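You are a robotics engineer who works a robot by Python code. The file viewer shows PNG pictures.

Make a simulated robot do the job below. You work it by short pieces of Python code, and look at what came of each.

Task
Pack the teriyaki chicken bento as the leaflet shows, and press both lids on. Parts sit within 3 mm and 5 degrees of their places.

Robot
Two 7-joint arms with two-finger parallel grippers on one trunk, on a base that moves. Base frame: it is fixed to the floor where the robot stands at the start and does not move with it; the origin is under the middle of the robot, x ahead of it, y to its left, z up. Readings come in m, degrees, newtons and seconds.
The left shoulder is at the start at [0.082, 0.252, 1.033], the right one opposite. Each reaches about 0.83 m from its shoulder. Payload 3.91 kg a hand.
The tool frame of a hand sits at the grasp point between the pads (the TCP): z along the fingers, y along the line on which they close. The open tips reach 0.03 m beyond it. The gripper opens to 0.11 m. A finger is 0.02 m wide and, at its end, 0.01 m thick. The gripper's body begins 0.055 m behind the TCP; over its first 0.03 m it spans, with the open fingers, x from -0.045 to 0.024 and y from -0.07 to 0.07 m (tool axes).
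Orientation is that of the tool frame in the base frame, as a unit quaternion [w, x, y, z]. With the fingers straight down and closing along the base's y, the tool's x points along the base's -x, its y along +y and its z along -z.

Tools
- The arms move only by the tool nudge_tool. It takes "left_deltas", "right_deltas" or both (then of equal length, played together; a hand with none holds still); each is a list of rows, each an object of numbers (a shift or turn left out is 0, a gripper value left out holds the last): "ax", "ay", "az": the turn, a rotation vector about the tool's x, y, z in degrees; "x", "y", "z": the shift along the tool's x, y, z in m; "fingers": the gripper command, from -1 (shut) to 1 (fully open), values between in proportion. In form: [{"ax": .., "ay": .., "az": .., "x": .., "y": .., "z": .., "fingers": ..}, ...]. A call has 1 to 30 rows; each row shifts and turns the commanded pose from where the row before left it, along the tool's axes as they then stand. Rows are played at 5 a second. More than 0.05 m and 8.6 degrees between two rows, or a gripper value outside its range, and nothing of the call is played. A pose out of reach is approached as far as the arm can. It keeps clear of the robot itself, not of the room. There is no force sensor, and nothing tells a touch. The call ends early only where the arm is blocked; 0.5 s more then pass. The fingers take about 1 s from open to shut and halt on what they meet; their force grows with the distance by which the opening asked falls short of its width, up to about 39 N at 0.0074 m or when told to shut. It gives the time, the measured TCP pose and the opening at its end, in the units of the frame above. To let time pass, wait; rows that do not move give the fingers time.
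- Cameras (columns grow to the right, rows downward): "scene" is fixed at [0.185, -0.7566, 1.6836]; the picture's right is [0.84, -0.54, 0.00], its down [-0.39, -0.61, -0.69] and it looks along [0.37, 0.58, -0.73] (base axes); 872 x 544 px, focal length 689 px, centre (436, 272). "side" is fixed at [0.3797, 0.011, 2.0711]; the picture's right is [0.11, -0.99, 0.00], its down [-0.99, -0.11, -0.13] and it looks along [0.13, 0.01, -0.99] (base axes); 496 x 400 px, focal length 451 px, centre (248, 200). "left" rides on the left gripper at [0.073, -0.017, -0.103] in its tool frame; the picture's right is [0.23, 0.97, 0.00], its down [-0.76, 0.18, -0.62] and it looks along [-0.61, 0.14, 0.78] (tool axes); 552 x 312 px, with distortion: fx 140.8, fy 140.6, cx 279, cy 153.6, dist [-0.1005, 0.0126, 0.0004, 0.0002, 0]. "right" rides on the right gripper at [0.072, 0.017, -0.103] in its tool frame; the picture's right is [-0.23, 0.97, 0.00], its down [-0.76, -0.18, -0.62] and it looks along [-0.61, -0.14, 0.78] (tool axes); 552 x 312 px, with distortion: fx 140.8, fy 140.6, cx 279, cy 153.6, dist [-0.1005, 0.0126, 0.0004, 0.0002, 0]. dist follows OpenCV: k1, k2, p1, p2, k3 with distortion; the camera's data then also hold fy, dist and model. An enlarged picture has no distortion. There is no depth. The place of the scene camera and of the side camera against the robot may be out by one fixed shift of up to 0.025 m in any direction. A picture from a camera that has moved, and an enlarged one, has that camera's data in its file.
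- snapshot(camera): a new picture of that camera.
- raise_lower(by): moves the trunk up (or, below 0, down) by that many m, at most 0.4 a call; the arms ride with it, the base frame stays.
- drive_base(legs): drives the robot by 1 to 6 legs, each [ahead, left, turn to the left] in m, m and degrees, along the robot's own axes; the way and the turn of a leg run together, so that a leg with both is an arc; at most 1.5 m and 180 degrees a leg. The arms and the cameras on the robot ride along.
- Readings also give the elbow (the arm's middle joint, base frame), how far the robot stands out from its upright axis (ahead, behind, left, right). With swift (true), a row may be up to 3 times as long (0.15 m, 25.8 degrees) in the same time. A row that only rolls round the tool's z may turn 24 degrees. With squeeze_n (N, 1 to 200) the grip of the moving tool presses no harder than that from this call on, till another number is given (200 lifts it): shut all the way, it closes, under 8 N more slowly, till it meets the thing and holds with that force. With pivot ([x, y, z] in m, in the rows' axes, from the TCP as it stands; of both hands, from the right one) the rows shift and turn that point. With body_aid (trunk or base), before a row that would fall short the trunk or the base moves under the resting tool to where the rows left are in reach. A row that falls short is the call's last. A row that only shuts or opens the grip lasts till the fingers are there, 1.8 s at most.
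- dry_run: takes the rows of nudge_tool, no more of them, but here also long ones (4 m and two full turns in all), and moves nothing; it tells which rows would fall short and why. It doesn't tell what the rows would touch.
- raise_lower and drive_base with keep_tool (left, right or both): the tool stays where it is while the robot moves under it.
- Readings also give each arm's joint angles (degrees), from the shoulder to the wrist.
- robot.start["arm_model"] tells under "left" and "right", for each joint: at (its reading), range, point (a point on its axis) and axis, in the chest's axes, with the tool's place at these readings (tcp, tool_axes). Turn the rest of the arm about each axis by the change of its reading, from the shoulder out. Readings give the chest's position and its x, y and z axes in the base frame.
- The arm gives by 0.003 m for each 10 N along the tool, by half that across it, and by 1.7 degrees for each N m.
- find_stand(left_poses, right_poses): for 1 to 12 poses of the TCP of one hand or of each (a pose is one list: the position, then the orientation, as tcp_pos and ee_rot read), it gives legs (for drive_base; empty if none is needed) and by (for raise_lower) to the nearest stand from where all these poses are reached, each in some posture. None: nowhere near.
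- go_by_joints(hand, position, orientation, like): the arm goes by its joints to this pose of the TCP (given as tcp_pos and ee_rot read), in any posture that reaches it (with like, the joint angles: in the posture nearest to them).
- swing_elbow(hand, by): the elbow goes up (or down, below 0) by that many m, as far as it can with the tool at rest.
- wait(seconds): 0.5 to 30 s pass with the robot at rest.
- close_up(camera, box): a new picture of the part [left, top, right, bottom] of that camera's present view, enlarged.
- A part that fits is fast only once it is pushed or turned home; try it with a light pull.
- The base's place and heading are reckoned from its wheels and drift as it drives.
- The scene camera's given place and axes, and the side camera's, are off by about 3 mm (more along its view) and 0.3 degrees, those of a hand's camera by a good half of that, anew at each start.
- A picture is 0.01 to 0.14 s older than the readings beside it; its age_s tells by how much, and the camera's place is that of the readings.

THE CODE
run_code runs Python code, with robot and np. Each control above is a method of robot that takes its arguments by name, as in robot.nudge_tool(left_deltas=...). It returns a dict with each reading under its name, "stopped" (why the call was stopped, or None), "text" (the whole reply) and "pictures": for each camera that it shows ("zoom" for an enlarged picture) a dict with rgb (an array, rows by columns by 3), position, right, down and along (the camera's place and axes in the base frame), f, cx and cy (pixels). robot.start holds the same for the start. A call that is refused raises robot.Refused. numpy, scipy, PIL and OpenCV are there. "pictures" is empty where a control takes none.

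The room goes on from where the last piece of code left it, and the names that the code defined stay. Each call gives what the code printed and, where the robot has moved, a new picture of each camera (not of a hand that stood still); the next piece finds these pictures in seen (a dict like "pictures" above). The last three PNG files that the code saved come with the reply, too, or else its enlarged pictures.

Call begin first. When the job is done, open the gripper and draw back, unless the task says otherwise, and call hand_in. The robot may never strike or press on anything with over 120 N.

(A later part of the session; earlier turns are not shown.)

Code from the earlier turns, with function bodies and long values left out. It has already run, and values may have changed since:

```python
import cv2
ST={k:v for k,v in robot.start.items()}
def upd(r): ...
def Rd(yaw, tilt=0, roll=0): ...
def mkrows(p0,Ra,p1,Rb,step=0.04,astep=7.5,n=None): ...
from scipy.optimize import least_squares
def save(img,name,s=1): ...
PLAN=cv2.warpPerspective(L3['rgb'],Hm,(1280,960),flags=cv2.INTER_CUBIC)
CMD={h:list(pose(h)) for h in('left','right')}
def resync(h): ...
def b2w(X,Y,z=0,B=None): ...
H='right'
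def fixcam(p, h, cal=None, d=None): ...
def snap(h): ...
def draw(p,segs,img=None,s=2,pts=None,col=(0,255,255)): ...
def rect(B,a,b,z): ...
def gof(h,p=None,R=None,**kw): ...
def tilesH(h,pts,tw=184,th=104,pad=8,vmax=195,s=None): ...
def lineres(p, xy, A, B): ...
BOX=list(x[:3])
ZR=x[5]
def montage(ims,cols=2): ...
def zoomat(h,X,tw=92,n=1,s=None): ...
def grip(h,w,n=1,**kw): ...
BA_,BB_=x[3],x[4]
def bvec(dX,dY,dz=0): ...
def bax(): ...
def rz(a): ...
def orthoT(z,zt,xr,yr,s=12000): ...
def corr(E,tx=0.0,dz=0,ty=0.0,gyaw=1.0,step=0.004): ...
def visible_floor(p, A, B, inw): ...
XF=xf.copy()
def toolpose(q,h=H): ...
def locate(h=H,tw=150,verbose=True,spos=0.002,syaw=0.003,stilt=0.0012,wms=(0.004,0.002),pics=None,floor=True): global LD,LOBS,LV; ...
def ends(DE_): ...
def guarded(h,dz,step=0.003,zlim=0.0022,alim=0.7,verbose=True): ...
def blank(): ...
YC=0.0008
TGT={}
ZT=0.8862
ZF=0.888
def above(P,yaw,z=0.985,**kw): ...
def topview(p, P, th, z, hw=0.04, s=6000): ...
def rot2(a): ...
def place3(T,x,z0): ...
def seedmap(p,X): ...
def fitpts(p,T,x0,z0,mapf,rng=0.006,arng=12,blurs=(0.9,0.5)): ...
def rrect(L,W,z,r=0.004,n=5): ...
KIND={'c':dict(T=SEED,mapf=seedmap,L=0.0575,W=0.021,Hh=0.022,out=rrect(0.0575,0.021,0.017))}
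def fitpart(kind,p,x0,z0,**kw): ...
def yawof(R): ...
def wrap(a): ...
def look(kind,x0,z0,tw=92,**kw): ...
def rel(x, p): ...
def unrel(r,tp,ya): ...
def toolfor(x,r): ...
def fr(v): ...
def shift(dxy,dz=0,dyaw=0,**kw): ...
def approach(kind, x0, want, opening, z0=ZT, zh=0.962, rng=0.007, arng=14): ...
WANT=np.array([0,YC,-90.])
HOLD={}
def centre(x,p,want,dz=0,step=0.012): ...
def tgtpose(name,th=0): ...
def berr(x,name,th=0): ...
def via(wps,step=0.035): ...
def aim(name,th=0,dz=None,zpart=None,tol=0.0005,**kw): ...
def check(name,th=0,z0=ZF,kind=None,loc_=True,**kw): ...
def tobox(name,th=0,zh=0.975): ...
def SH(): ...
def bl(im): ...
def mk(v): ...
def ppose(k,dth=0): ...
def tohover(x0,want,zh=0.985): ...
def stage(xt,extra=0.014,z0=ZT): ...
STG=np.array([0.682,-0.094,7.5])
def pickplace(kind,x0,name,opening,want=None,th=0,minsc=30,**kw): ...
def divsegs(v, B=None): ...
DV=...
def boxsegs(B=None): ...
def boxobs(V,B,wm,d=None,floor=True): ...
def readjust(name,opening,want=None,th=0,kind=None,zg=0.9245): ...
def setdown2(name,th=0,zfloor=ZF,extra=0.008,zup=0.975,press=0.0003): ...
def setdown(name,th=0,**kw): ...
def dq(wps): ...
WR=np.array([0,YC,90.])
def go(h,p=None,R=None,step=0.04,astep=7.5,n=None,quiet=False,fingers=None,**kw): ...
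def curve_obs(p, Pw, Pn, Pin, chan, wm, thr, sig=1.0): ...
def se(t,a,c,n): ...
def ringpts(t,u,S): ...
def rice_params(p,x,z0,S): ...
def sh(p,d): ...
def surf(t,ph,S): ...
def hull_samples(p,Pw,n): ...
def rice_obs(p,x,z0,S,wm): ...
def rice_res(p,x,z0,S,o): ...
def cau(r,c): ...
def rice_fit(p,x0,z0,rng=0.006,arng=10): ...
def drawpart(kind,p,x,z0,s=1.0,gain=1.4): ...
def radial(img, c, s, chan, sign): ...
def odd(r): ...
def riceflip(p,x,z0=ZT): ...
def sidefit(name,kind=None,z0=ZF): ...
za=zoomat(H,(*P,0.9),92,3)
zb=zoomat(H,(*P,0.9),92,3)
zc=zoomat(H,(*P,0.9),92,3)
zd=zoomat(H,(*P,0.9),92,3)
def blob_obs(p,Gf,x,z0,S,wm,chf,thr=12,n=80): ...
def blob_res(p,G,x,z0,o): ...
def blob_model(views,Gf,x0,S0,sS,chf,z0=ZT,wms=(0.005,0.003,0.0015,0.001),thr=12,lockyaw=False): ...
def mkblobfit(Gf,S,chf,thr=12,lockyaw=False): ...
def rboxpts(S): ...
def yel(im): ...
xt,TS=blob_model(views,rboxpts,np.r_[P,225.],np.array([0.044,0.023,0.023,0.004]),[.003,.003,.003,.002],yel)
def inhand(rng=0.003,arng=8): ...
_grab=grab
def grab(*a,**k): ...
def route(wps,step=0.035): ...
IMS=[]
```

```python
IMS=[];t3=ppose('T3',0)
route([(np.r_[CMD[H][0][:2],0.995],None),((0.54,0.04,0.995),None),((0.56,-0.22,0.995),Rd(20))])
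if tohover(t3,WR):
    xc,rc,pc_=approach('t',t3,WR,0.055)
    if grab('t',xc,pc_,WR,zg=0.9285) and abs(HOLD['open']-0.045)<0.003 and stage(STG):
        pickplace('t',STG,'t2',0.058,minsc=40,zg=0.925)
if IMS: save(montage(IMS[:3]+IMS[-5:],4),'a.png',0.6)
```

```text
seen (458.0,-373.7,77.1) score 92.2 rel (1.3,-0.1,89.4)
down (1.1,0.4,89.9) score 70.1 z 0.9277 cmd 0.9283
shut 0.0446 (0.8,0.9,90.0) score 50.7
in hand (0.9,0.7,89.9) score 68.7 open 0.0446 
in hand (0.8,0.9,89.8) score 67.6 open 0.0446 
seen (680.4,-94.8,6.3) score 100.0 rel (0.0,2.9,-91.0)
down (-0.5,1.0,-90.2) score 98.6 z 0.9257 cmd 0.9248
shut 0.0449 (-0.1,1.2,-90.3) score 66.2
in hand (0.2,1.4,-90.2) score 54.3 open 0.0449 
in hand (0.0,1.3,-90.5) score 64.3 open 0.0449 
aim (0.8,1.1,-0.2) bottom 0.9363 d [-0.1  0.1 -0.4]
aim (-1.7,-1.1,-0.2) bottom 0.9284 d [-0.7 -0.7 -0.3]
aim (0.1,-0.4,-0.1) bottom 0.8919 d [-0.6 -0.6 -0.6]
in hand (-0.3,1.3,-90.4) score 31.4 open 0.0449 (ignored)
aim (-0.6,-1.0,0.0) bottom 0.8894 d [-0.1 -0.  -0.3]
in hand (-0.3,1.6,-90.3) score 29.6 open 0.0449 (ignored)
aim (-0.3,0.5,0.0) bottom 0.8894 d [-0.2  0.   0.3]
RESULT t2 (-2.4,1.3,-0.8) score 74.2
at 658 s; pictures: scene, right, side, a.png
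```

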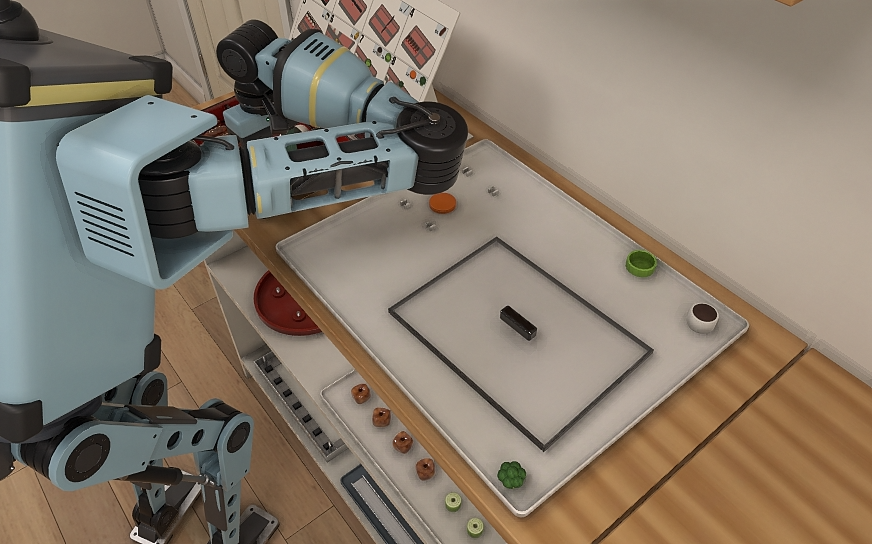

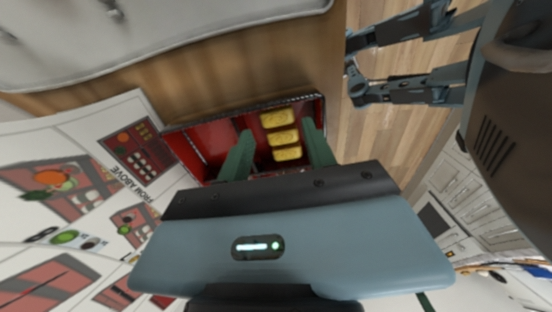

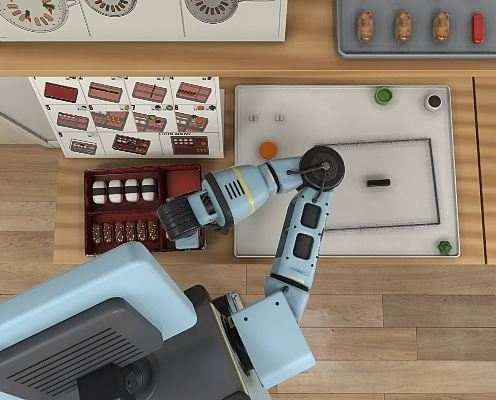

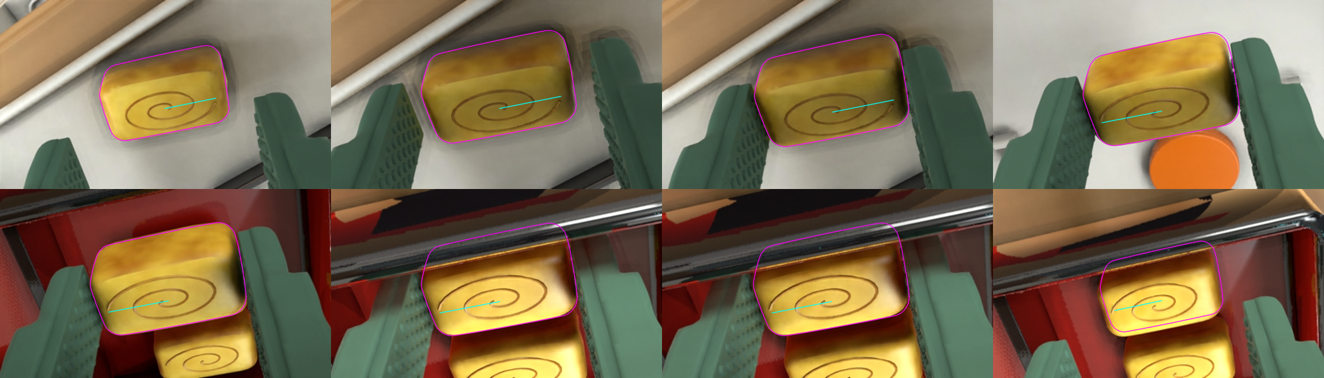

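```python
xa,_=fitpart('t',za,xt,ZT)
def spiralmap(p,X):
    sc=p['f']/((X-p['position'])@p['along'])*0.001;im=p['rgb'].astype(np.float32);g=im[...,1]
    k=cv2.getStructuringElement(cv2.MORPH_ELLIPSE,(int(2.0*sc)|1,int(2.0*sc)|1));c=cv2.morphologyEx(g,cv2.MORPH_CLOSE,k)
    return np.clip((c-g)/(c+10)*200,0,60)*(im[...,0]>1.5*im[...,2])*(c>0.6*im[...,0]),sc
m,sc=spiralmap(za,np.r_[xa[:2],0.91]);q=dict(za);q['rgb']=np.repeat((m*4).astype(np.uint8)[...,None],3,2)
im=topview(q,xa[:2],xa[2],ZT+TS[2],hw=0.024,s=10000)[...,0].astype(float)
ys,xs=np.nonzero(im>0.55*im.max());uv=np.c_[(240-ys)/1e4,(240-xs)/1e4];k=(np.abs(uv[:,0])<0.0195)&(np.abs(uv[:,1])<0.0095);uv=uv[k]
pts=[]
for p_ in uv[np.random.RandomState(0).permutation(len(uv))]:
    if all(np.linalg.norm(p_-q_)>0.0016 for q_ in pts): pts.append(uv[np.linalg.norm(uv-p_,axis=1)<0.0007].mean(0))
SP=np.c_[np.array(pts),np.full(len(pts),TS[2])];print(len(SP))
KIND['T']=dict(T=SP,mapf=spiralmap,L=TS[0],W=TS[1],Hh=TS[2],out=rrect(TS[0],TS[1],0.02))
cx=[642.5+TGT[f't{k}'][0]*3828 for k in range(3)];cy=482.5+0.0539*3812
av=np.mean([cv2.warpAffine(PLAN.astype(np.float32),np.array([[10/3.828,0,240-c*10/3.828],[0,10/3.812,240-cy*10/3.812]]),(480,480),flags=cv2.INTER_CUBIC) for c in cx],0);av=np.clip(av*1.6,0,255).astype(np.uint8)
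for u,v,_ in SP: cv2.circle(av,(int(240-v*1e4),int(240-u*1e4)),2,(0,255,255),-1)
cv2.polylines(av,[np.array([(240-v*1e4,240-u*1e4) for u,v,_ in rrect(TS[0],TS[1],0)]).astype(np.int32)],True,(0,255,0))
print([ (fr(fitpart('T',p,xt,ZT)[0]),fr(fitpart('t',p,xt,ZT)[0])) for p in(zb,zc,zd)])
IMS=[]
gof(H,b2w(0.07,0.0,1.02),Rd(BOX[2]+20),fingers=1.0,quiet=True);grip(H,0.11,2);locate()
for k in range(3): check(f't{k}',loc_=False,kind='T');check(f't{k}',loc_=False);IMS.pop()
save(montage([av]+IMS,2),'a.png',0.8)
```

```text
48
[('(738.7,-39.5,227.8)', '(738.7,-39.6,228.5)'), ('(736.9,-39.4,227.9)', '(736.8,-39.5,226.9)'), ('(740.0,-37.0,227.6)', '(740.1,-36.9,227.2)')]
locate: d [-0.2 -1.  -1.6  1.9  1.6  2.2] n [23, 64, 82, 64, 51, 50, 0, 25] med 0.18
RESULT t0 (-0.6,-0.0,0.2) score 29.7
RESULT t0 (-0.5,-0.3,0.3) score 96.4
RESULT t1 (-1.3,0.7,0.1) score 28.8
RESULT t1 (-1.3,0.5,1.2) score 100.0
RESULT t2 (-2.0,2.1,0.5) score 26.1
RESULT t2 (-2.1,2.0,1.3) score 93.7
at 661 s; pictures: scene, right, side, a.png
```

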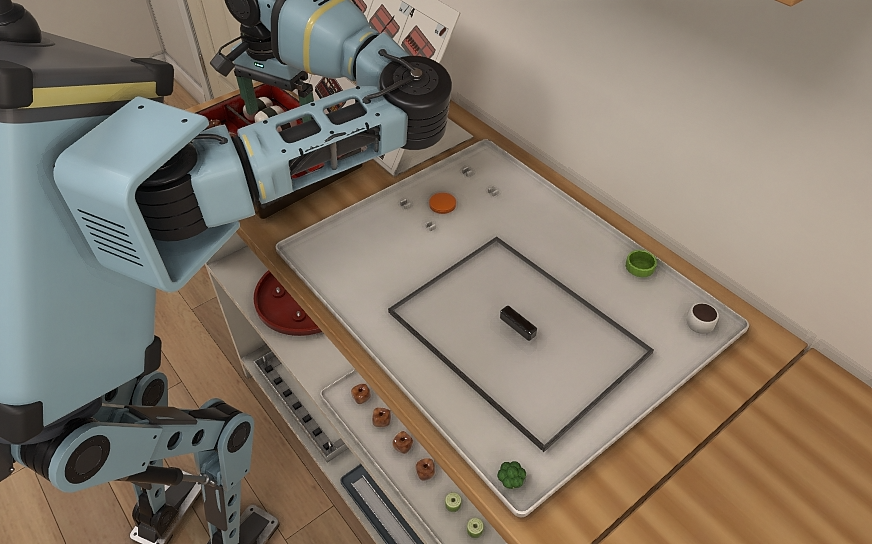

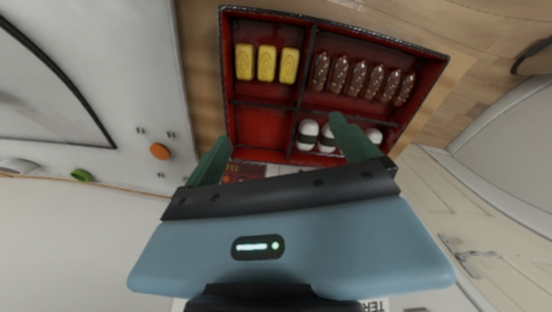

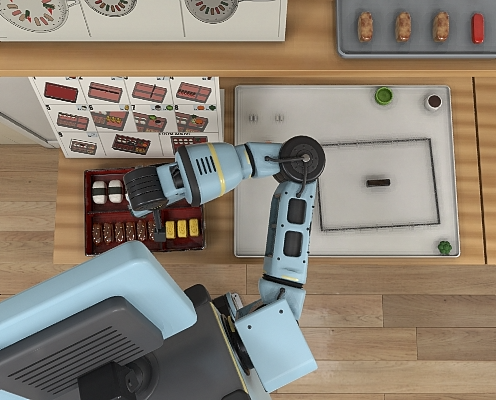

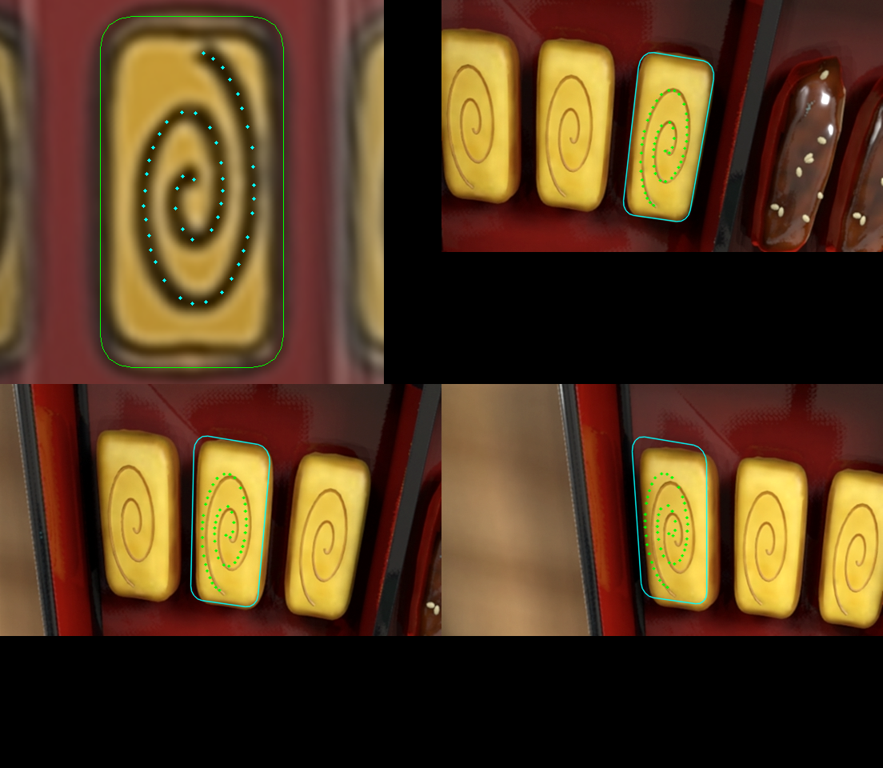

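```python
def fitbox(views,wms=(0.004,0.002,0.0015),fitdiv=True,sp=0.0008):
    global BOX,DV
    nv=len(views);v=np.r_[BOX,DV[:4],np.zeros(6*nv)];dv0=DV.copy()
    def segs(v): return rect(v[:3],BA_,BB_,ZR)+rect(v[:3],*XF)+divsegs(np.r_[v[3:7],dv0[4:]],v[:3])
    for k,wm in enumerate(wms):
        BOX=list(v[:3]);DV=np.r_[v[3:7],dv0[4:]];ds=v[7:].reshape(nv,6)
        obs=[boxobs(V,BOX,wm,ds[i],floor=wm<0.0045) for i,V in enumerate(views)]
        def f(v,raw=False):
            sg=segs(v);ds=v[7:].reshape(nv,6)
            r=np.concatenate([lineres(fixcam(p,H,None,ds[i]),xy,*sg[si][:2]) for i,o in enumerate(obs) for p,si,xy,uv in o])
            if raw:return r
            return np.r_[cau(r,max(0.0003,wm/8))/0.0007,(ds/np.r_[sp,sp,sp,.0012,.0012,.002]).ravel(),(v[3:7]-dv0[:4])/(0.001 if fitdiv else 1e-6)]
        v=least_squares(f,v,x_scale=np.r_[1e-3,1e-3,.2,[1e-3]*(4+6*nv)],max_nfev=12).x
    BOX=list(v[:3]);DV=np.r_[v[3:7],dv0[4:]];print('BOX',np.round(v[:3],4),'DV',np.round(DV*1000,1),'med',round(np.median(np.abs(f(v,True)))*1000,2));print(np.round(v[7:].reshape(nv,6)*1000,1))
    return v[7:].reshape(nv,6)
def boxview(tw=150): return tilesH(H,np.vstack([np.linspace(a,b,15) for a,b,_ in boxsegs()]),tw=tw,th=tw*312/552,vmax=195)
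VS=[boxview()]
for X,Y,ya in[(0.0,0.03,50),(0.0,0.0,99.8),(0.03,-0.02,170)]:
    gof(H,b2w(X,Y,1.04),Rd(ya),quiet=True);VS.append(boxview())
print(BOX,DV);ds=fitbox(VS)
xy,ya=toolfor(tgtpose('t2'),WANT);route([((*xy,0.99),Rd(ya))]);grip(H,0.056,2);gof(H,(*xy,0.955),quiet=True)
locate()
save(montage([draw(dict(q,rgb=np.clip(q['rgb']*1.6,0,255).astype(np.uint8)),boxsegs(),s=1.2,pts=np.vstack([np.zeros((0,2))]+[o[3] for o in LOBS if o[0]['rgb'] is q['rgb']])) for q in LV]),'a.png')
```

```text
[np.float64(0.47872727454055714), np.float64(0.2885761877829994), np.float64(9.794840530945178)] [0.0005 0.0006 0.041  0.04   0.9223 0.0046]
BOX [0.4787 0.2887 9.8221] DV [  0.7   0.2  40.2  39.9 922.3   4.6] med 0.11
[[-0.3 -0.5 -1.5  1.1  1.5  1.4]
 [-0.2  0.3  0.2 -1.3 -0.2 -0.3]
 [-0.2  0.4  1.   1.  -0.9 -1.1]
 [ 0.7 -0.1  0.3  0.6  0.7 -0.1]]
locate: d [-1.4  0.4  0.1 -0.1  0.3 -1.3] n [19, 130, 0, 0, 57, 0, 0, 0] med 0.1
at 673 s; pictures: scene, right, side, a.png
```

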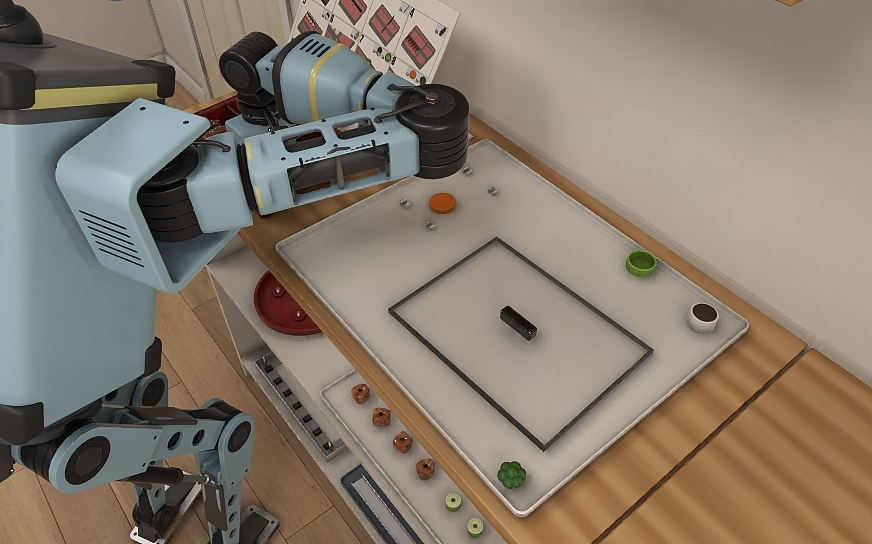

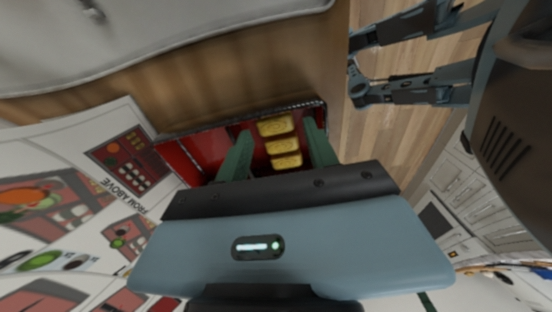

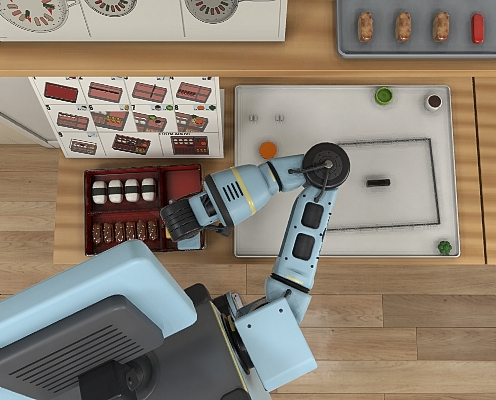

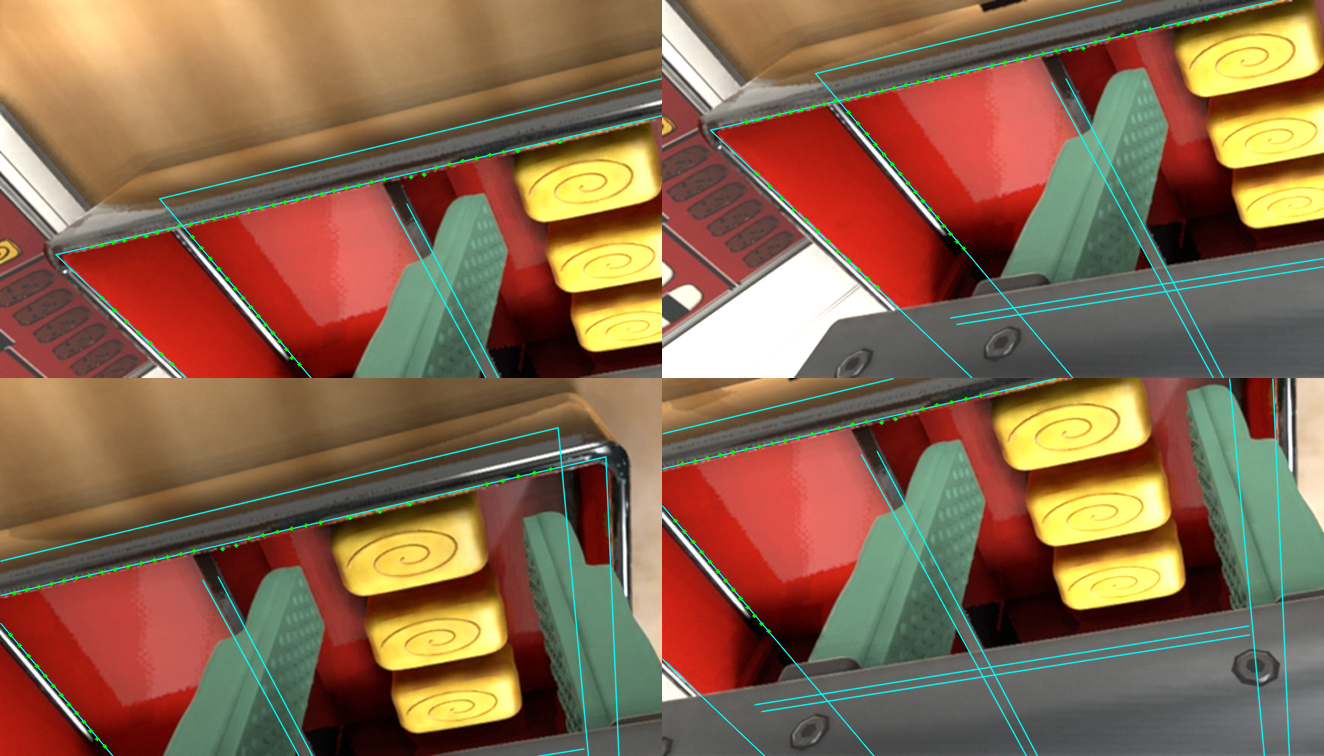

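```python
IMS=[]
gof(H,np.r_[CMD[H][0][:2],0.995],quiet=True)
if readjust('t2',0.055,want=WR,kind='T',zg=0.926):
    readjust('t1',0.055,want=WR,kind='T',zg=0.926)
if IMS: save(montage(IMS[:3]+IMS[-5:],4),'a.png',0.6)
```

```text
seen (450.4,159.8,10.8) score 26.4 rel (1.2,3.8,90.8)
down (0.3,0.7,90.3) score 25.0 z 0.9263 cmd 0.9263
shut 0.0452 (-0.0,0.8,90.4) score 24.1
in hand (0.0,0.8,90.5) score 25.6 open 0.0452 
aim (-3.0,1.9,1.7) bottom 0.8985 d [-1.5 -1.3 -0.2]
aim (-1.0,0.0,0.2) bottom 0.8924 d [-0.7  0.5 -0.2]
aim (-0.4,0.6,0.2) bottom 0.8923 d [-0.3 -0.5 -0.3]
aim (0.3,-0.1,0.2) bottom 0.8923 d [-1.  -1.1 -0.4]
in hand (-0.0,0.8,90.3) score 23.9 open 0.0452 
aim (1.1,0.8,-0.0) bottom 0.8880 d [-0.5 -0.4 -0.3]
in hand (-0.0,0.8,90.3) score 24.0 open 0.0452 
aim (-0.7,0.2,-0.0) bottom 0.8879 d [-1.3 -0.2  0. ]
RESULT t2 (-0.4,0.3,-0.5) score 26.3
seen (442.9,189.0,10.4) score 29.2 rel (1.8,2.5,90.5)
down (0.5,0.2,90.5) score 28.0 z 0.9273 cmd 0.9256
shut 0.0449 (0.6,0.7,90.3) score 27.6
in hand (0.9,0.7,90.3) score 27.3 open 0.0449 
aim (-2.5,0.6,0.8) bottom 0.9002 d [-1.9 -0.1 -0.9]
aim (0.5,0.1,0.0) bottom 0.8920 d [-0.8  0.5 -0.7]
in hand (0.8,0.7,90.2) score 27.3 open 0.0449 
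aim (0.4,-1.0,-0.1) bottom 0.8878 d [-1.5  0.1 -0.2]
in hand (0.8,0.7,90.6) score 27.7 open 0.0449 
aim (-0.5,-0.3,0.3) bottom 0.8877 d [-1.4  0.2 -0.5]
RESULT t1 (-0.6,-0.3,-0.3) score 29.0
at 704 s; pictures: scene, right, side, a.png
```

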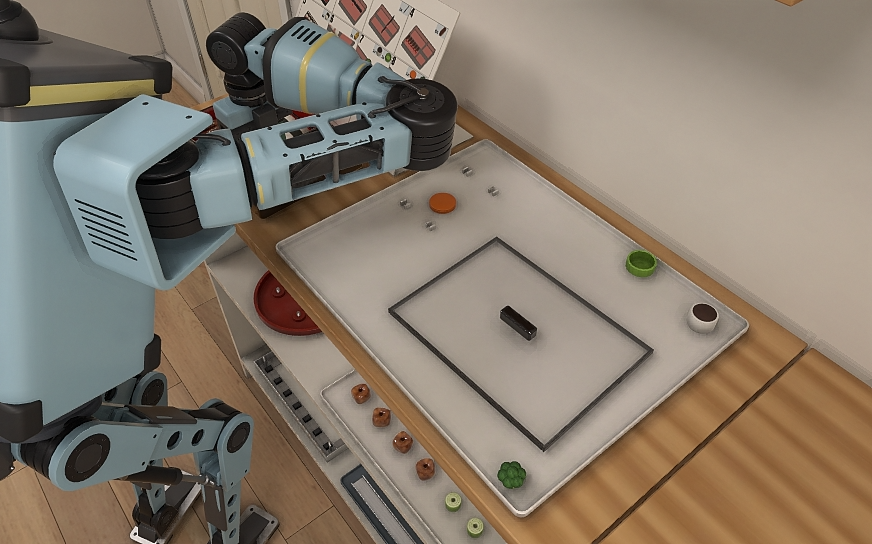

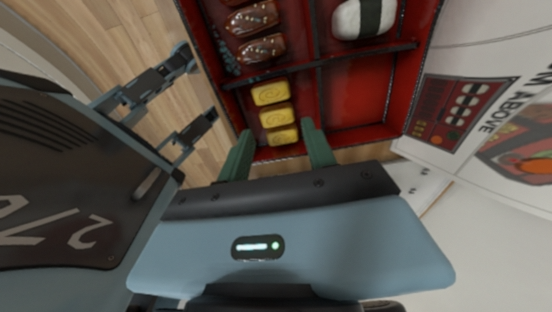

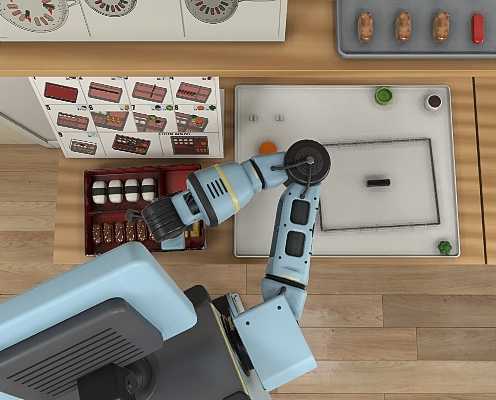

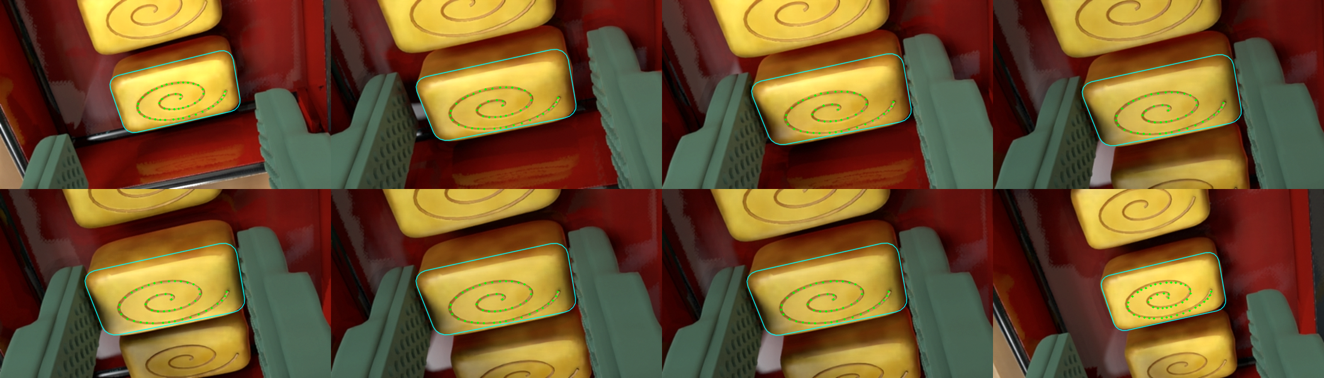

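```python
route([(np.r_[CMD[H][0][:2],1.02],None),((0.52,0.20,1.04),Rd(100))])
r=upd(robot.drive_base(legs=[[-0.0765,-0.151,0.0]],keep_tool='right'));print(r.get('stopped'),ST['robot x, y, heading'],ST['right_tcp_pos']);resync(H);resync('left')
VS=[]
for X,Y,ya in[(0.03,0.0,99.8),(0.05,0.03,30),(0.06,-0.02,190)]:
    if not route([(b2w(X,Y,1.04),Rd(ya))]): break
    grip(H,0.11,2);VS.append(boxview())
ds=fitbox(VS,wms=(0.012,0.006,0.003,0.002),fitdiv=False)
print(SH());blank()
```

```text
None [0.0854, -0.0343, 32.0] [0.5171, 0.2028, 1.0402]
BOX [0.4797 0.289  9.6344] DV [  0.7   0.2  40.2  39.9 922.3   4.6] med 0.12
[[-0.2 -0.1 -0.9  0.7 -0.8 -0.4]
 [ 0.1 -0.1 -1.2  1.4  0.5  0.6]
 [ 0.1  0.2 -0.5  0.5  0.9 -0.2]]
[ 0.2708 -0.2152  1.1402]
at 725 s; pictures: scene, right, left, side
```

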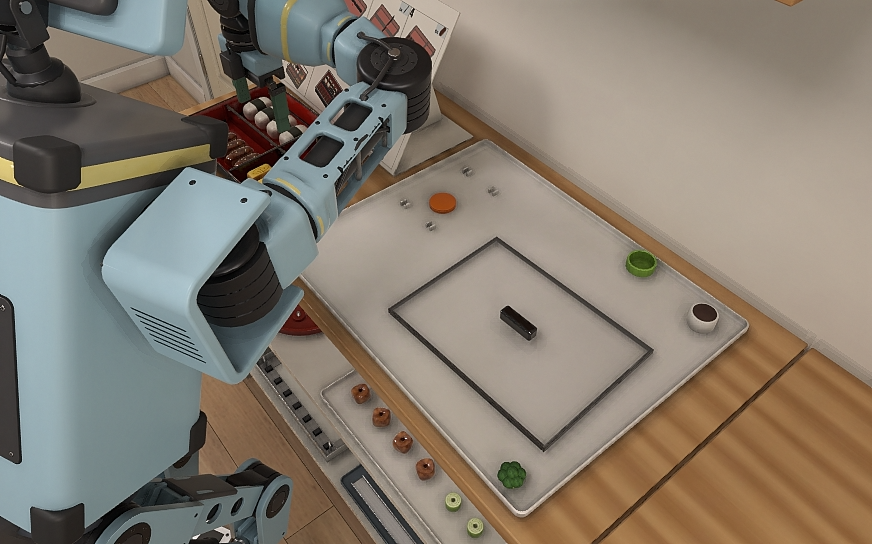

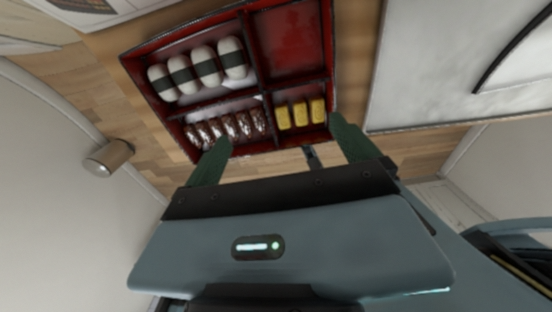

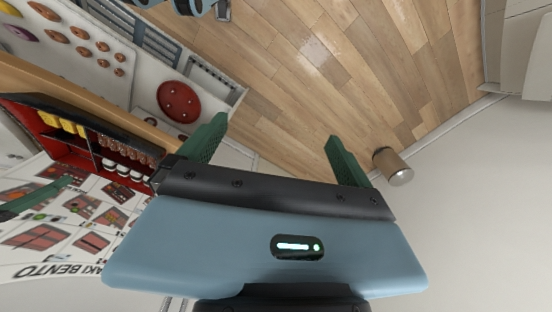

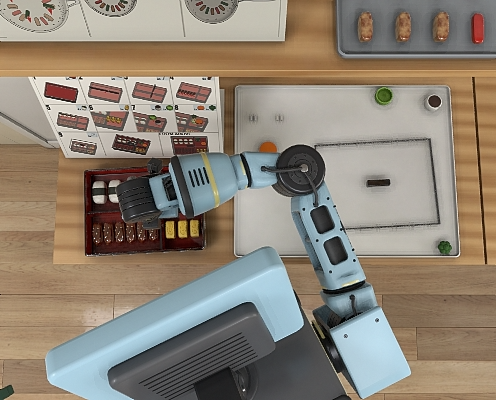

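```python
route([((0.54,0.04,1.0),Rd(100))])
PO_=ppose('O')[:2];PG_=ppose('G')[:2];PS_=ppose('S')[:2]
VO=[];VG=[];VSs=[]
def tryview(P,off,z,R,lst,zc=0.897):
    Pt=(P[0]+off[0],P[1]+off[1],z)
    if dq([(Pt,R)]) and gof(H,Pt,R,quiet=True): lst.append(zoomat(H,(*P,zc),92,3))
tryview(PO_,(0,0),0.96,Rd(90),VO,0.89)
tryview(PO_,(0,0.0),0.955,Rd(60,-35),VO,0.89)
tryview(PO_,(0.07,-0.02),0.97,Rd(0),VO,0.89)
gof(H,(0.75,-0.25,0.99),Rd(0),quiet=True)
tryview(PG_,(-0.02,0),0.965,Rd(6,-25),VG)
tryview(PG_,(-0.015,0),0.965,Rd(6,0),VG)
tryview(PG_,(-0.02,-0.06),0.97,Rd(-75,0),VG)
tryview(PS_,(-0.02,0),0.975,Rd(-75,0),VSs,0.9)
tryview(PS_,(-0.015,0),0.97,Rd(6,0),VSs,0.9)
tryview(PS_,(-0.02,0),0.97,Rd(6,-28),VSs,0.9)
save(montage([v['rgb'] for v in VO+VG+VSs],3),'a.png',0.9)
```

```text
every row is in reach
every row is in reach
every row is in reach
every row is in reach
every row is in reach
every row is in reach
every row is in reach
every row is in reach
every row is in reach
at 745 s; pictures: scene, right, side, a.png
```

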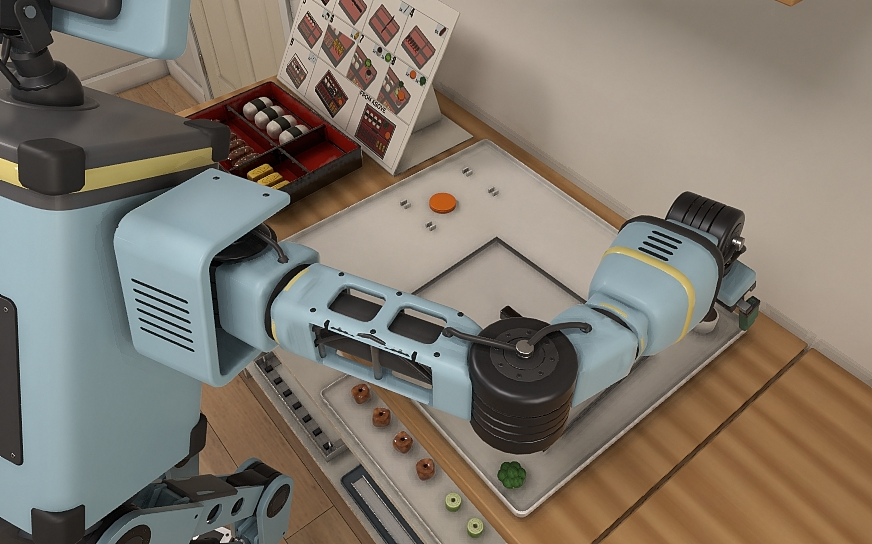

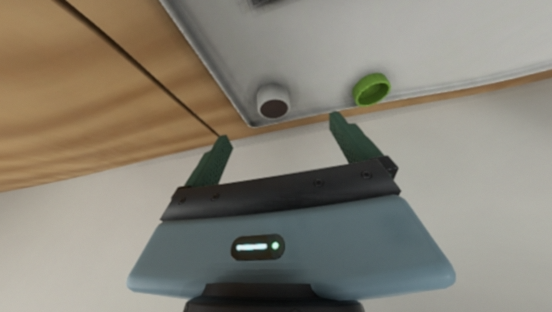

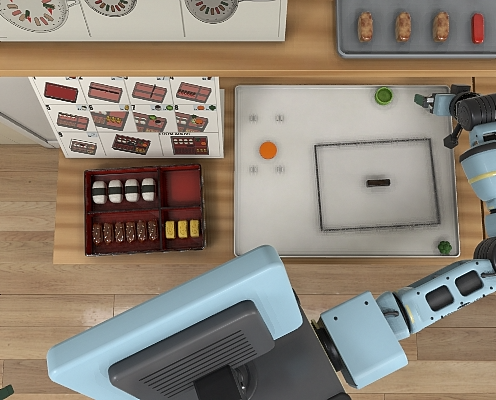

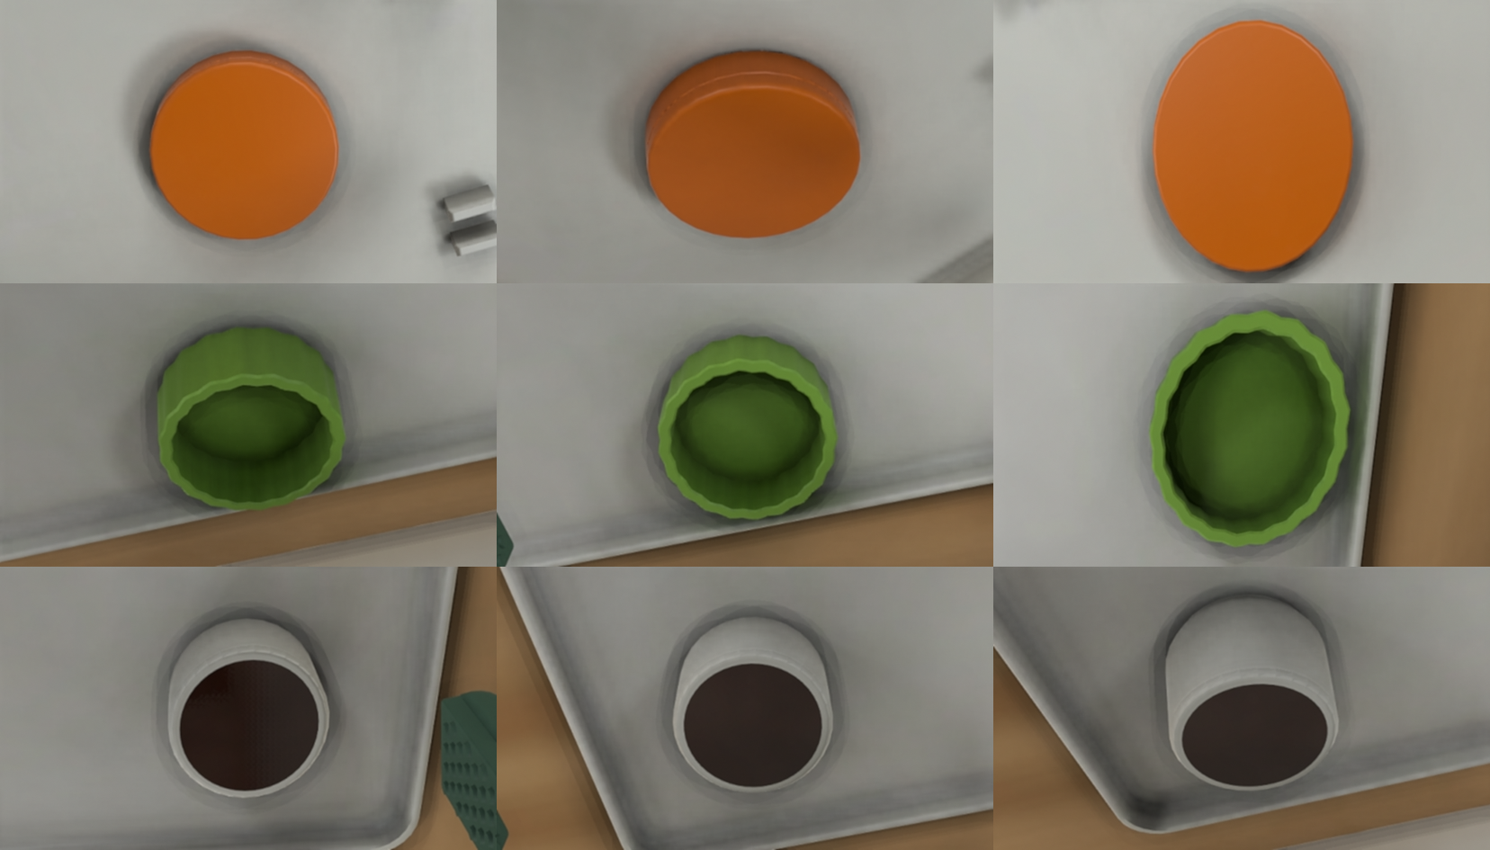

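```python
AA=np.linspace(0,2*np.pi,120,endpoint=False)
def cylpts(S):
    r,Hh=S[:2];out=[]
    for z,dr in[(0,-0.0004),(0.0008,0),(Hh/3,0.00005),(2*Hh/3,0.00005),(Hh-0.0008,0),(Hh,-0.0004)]: out.append(np.c_[(r+dr)*np.cos(AA),(r+dr)*np.sin(AA),np.full(120,z)])
    return np.vstack(out)
def discpts(S): return np.c_[S[0]*np.cos(AA),S[0]*np.sin(AA),np.full(120,S[1])]
def orn(im): im=im.astype(np.float32);return np.minimum(im[...,0]-im[...,2],2.2*(im[...,1]-im[...,2]))
def grn(im): im=im.astype(np.float32);return np.clip(im[...,1]-np.maximum(im[...,2]*1.25,im[...,0]*0.9),-15,100)
def drk(im): return -im[...,1].astype(np.float32)
def wht(im): return im[...,2].astype(np.float32)
xo,OS=blob_model(VO,cylpts,np.r_[PO_,0],np.array([0.0225,0.009]),[.003,.003],orn,lockyaw=True)
xg,GS=blob_model(VG,cylpts,np.r_[PG_,0],np.array([0.0222,0.019]),[.003,.004],grn,lockyaw=True,thr=8)
xs_,SS=blob_model(VSs,discpts,np.r_[PS_,0],np.array([0.017,0.028]),[.003,.005],drk,lockyaw=True,wms=(0.008,0.004,0.002,0.001))
xs2_,SB=blob_model(VSs,cylpts,xs_,np.array([0.020,SS[1]]),[.003,.001],wht,lockyaw=True,wms=(0.002,0.0015,0.001),thr=8)
dot=lambda z:np.array([[0,0,z],[0.001,0,z],[0.001,0,z],[0,0.001,z]])
KIND['o']=dict(fit=mkblobfit(cylpts,OS,orn,lockyaw=True),L=2*OS[0],Hh=OS[1],out=dot(OS[1]),body=cylpts(OS))
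KIND['g']=dict(fit=mkblobfit(cylpts,GS,grn,thr=8,lockyaw=True),L=2*GS[0],Hh=GS[1],out=dot(GS[1]),body=cylpts(GS))
KIND['s']=dict(fit=mkblobfit(discpts,SS,drk,lockyaw=True),L=2*SB[0],Hh=SS[1],out=discpts(SS),body=cylpts(SB))
ims=[]
for k,V,x0 in[('o',VO,xo),('g',VG,xg),('s',VSs,xs_)]:
    for p in V:
        xx,sc=fitpart(k,p,x0,ZT);print(k,fr(xx),round(sc));ims.append(drawpart(k,p,xx,ZT))
save(montage(ims,3),'a.png',0.7)
```

```text
[ 0.6739 -0.0093 -0.    ] [0.0228 0.0092] med 0.06874083150496345 [-0.3  0.5 -0.   0.7  0.2  0.  -0.4 -0.7  0.1]
[ 0.8554 -0.3015  0.    ] [0.0226 0.0166] med 0.15409015342111892 [ 0.6 -0.1  0.  -0.   0.4 -0.  -0.6 -0.3  0.1]
[ 0.8501 -0.4322 -0.    ] [0.0173 0.0239] med 0.04342706405022559 [-0.3  0.6  0.  -0.3 -0.5 -0.1  0.6 -0.1  0.1]
[ 0.8503 -0.4323 -0.    ] [0.02  0.023] med 0.09904411941785082 [-0.1  0.7  0.  -0.3 -0.5 -0.1  0.4 -0.2  0. ]
o (674.2,-9.8,-0.0) 90
o (673.2,-9.6,-0.0) 97
o (674.4,-8.6,-0.0) 100
g (854.8,-301.4,0.0) 100
g (855.5,-302.0,0.0) 100
g (856.0,-301.2,0.0) 100
s (850.4,-432.8,-0.0) 100
s (850.5,-431.7,0.0) 100
s (849.4,-432.1,-0.0) 100
at 745 s; pictures: a.png
```

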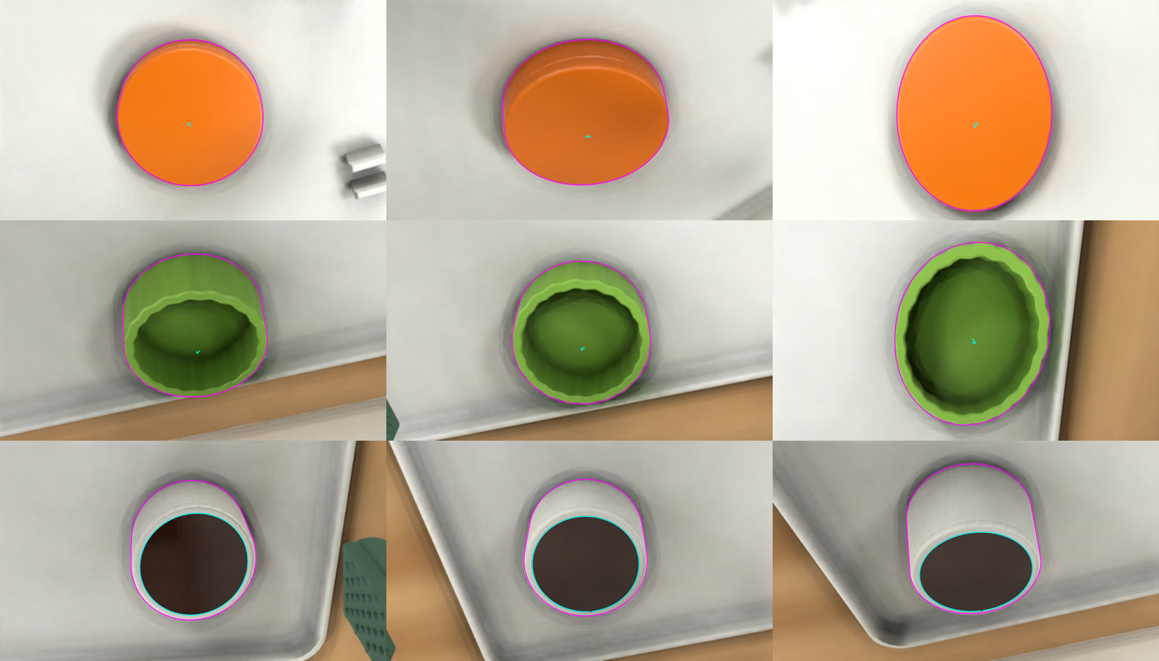

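```python
IMS=[];WS=np.array([-0.006,YC,0.]);x0=np.r_[xs_[:2],6.3]
gof(H,(0.83,-0.43,0.985),Rd(6.3),quiet=True)
xc,rc,pc_=approach('s',x0,WS,0.052,zh=0.965)
if grab('s',xc,pc_,WS,zg=0.9265) and abs(HOLD['open']-0.040)<0.003:
    if tobox('s',th=-135):
        inhand();e,d,dy,zb=aim('s',-135);locate()
save(montage(IMS,3),'a.png',0.7)
```

```text
seen (850.6,-432.5,6.3) score 100.0 rel (-4.6,1.2,0.2)
down (-6.2,0.1,0.1) score 100.0 z 0.9252 cmd 0.9257
shut 0.0383 (-6.7,0.5,0.2) score 82.5
in hand (-6.7,0.4,0.2) score 82.5 open 0.0383 
in hand (-6.8,0.3,0.2) score 70.0 open 0.0383 
aim (-1.2,0.0,0.0) bottom 0.9360 d [-0.2 -0.9 -0.7]
locate: d [-0.3 -0.9 -0.7  0.8  0.5  0.3] n [40, 22, 76, 35, 0, 8, 75, 4] med 0.13
at 764 s; pictures: scene, right, side, a.png
```

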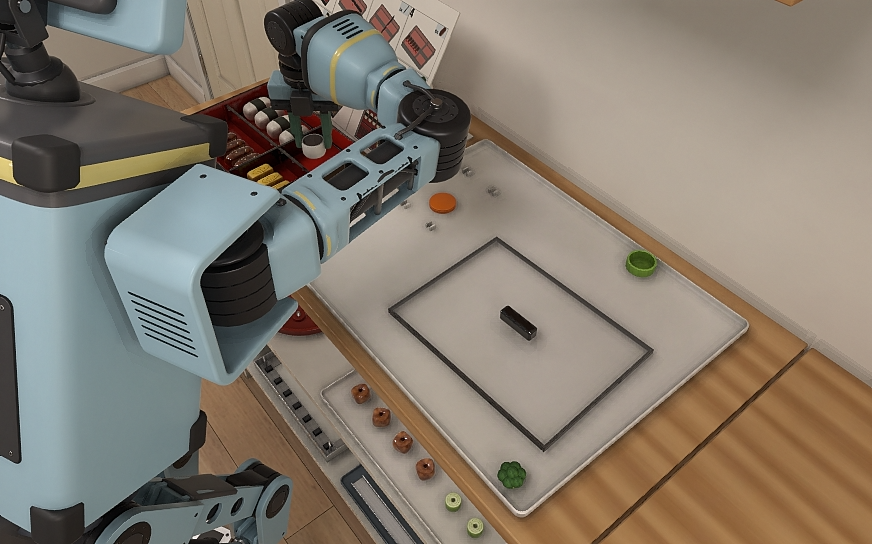

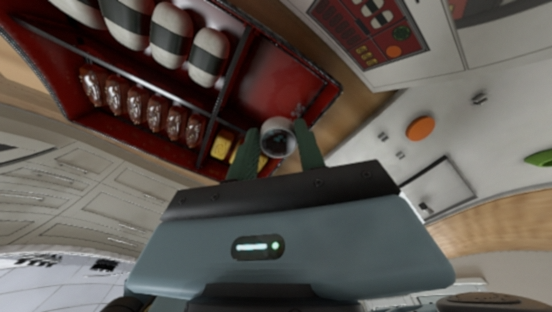

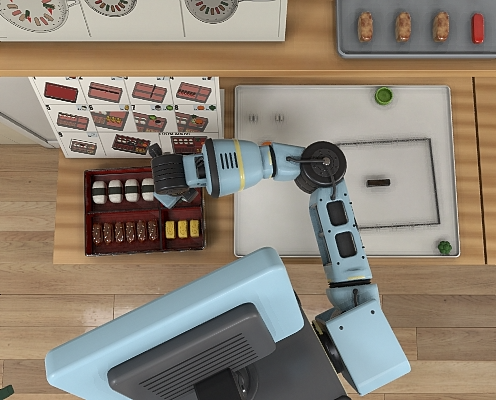

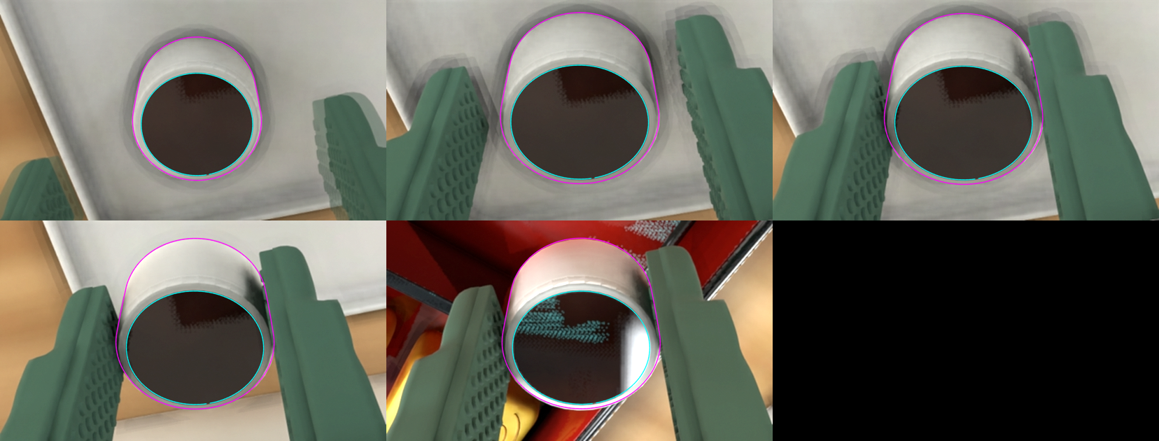

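```python
def setdown3(name,th=0,zfloor=ZF,extra=0.005,zup=0.975,bias=(0,0),stops=(0.918,0.903),tol=0.0005,release=True):
    b=bvec(*bias)[:2]
    for zs in stops:
        e,d,dy,zb=aim(name,th)
        if np.abs(e[:2]).max()>0.008: print('far off');return False
        if not shift(d*0.8+b*0.8,zs-zb,dy,step=0.008,quiet=True): return False
    e,d,dy,zb=aim(name,th)
    if not shift(d*0.7,zfloor+0.003-zb,dy,step=0.008,quiet=True): return False
    for i in range(5):
        e,d,dy,zb=aim(name,th)
        if np.abs(e[:2]).max()<tol: break
        shift(d*0.7,0,dy,quiet=True)
    shift(d*0.0,zfloor-0.0003-zb,0,step=0.003,quiet=True)
    inhand();e,d,dy,zb=aim(name,th)
    for i in range(2):
        if zb>zfloor+0.0015 or np.abs(e[:2]).max()>0.0008: shift(d*0.7,min(0,zfloor+0.0005-zb),0,quiet=True);e,d,dy,zb=aim(name,th)
    if release: letgo(extra,zup)
    return True
def letgo(extra=0.005,zup=0.975):
    grip(H,HOLD['open']+extra,4)
    go(H,CMD[H][0]+[0,0,0.018],step=0.006,quiet=True)
    gof(H,np.r_[CMD[H][0][:2],zup],step=0.015,quiet=True)
IMS=[]
if setdown3('s',-135,extra=0.008): check('s',-135)
save(montage(IMS,3),'a.png',0.8)
```

```text
aim (-1.2,0.0,0.0) bottom 0.9360 d [-0.2 -0.9 -0.7]
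aim (0.1,1.3,0.0) bottom 0.9174 d [-0.6 -0.4 -1. ]
aim (-0.7,-1.3,0.1) bottom 0.9032 d [-0.4  0.5 -0.6]
aim (1.0,0.4,0.0) bottom 0.8909 d [-1.   0.5 -0.5]
aim (0.2,-0.3,0.1) bottom 0.8916 d [-1.6  0.3 -1.1]
in hand (-6.7,0.4,0.2) score 50.0 open 0.0383 (ignored)
aim (-0.4,0.3,0.0) bottom 0.8885 d [-0.6  0.4 -0.9]
RESULT s (-0.1,0.4,-0.0) score 100.0
at 771 s; pictures: scene, right, side, a.png
```

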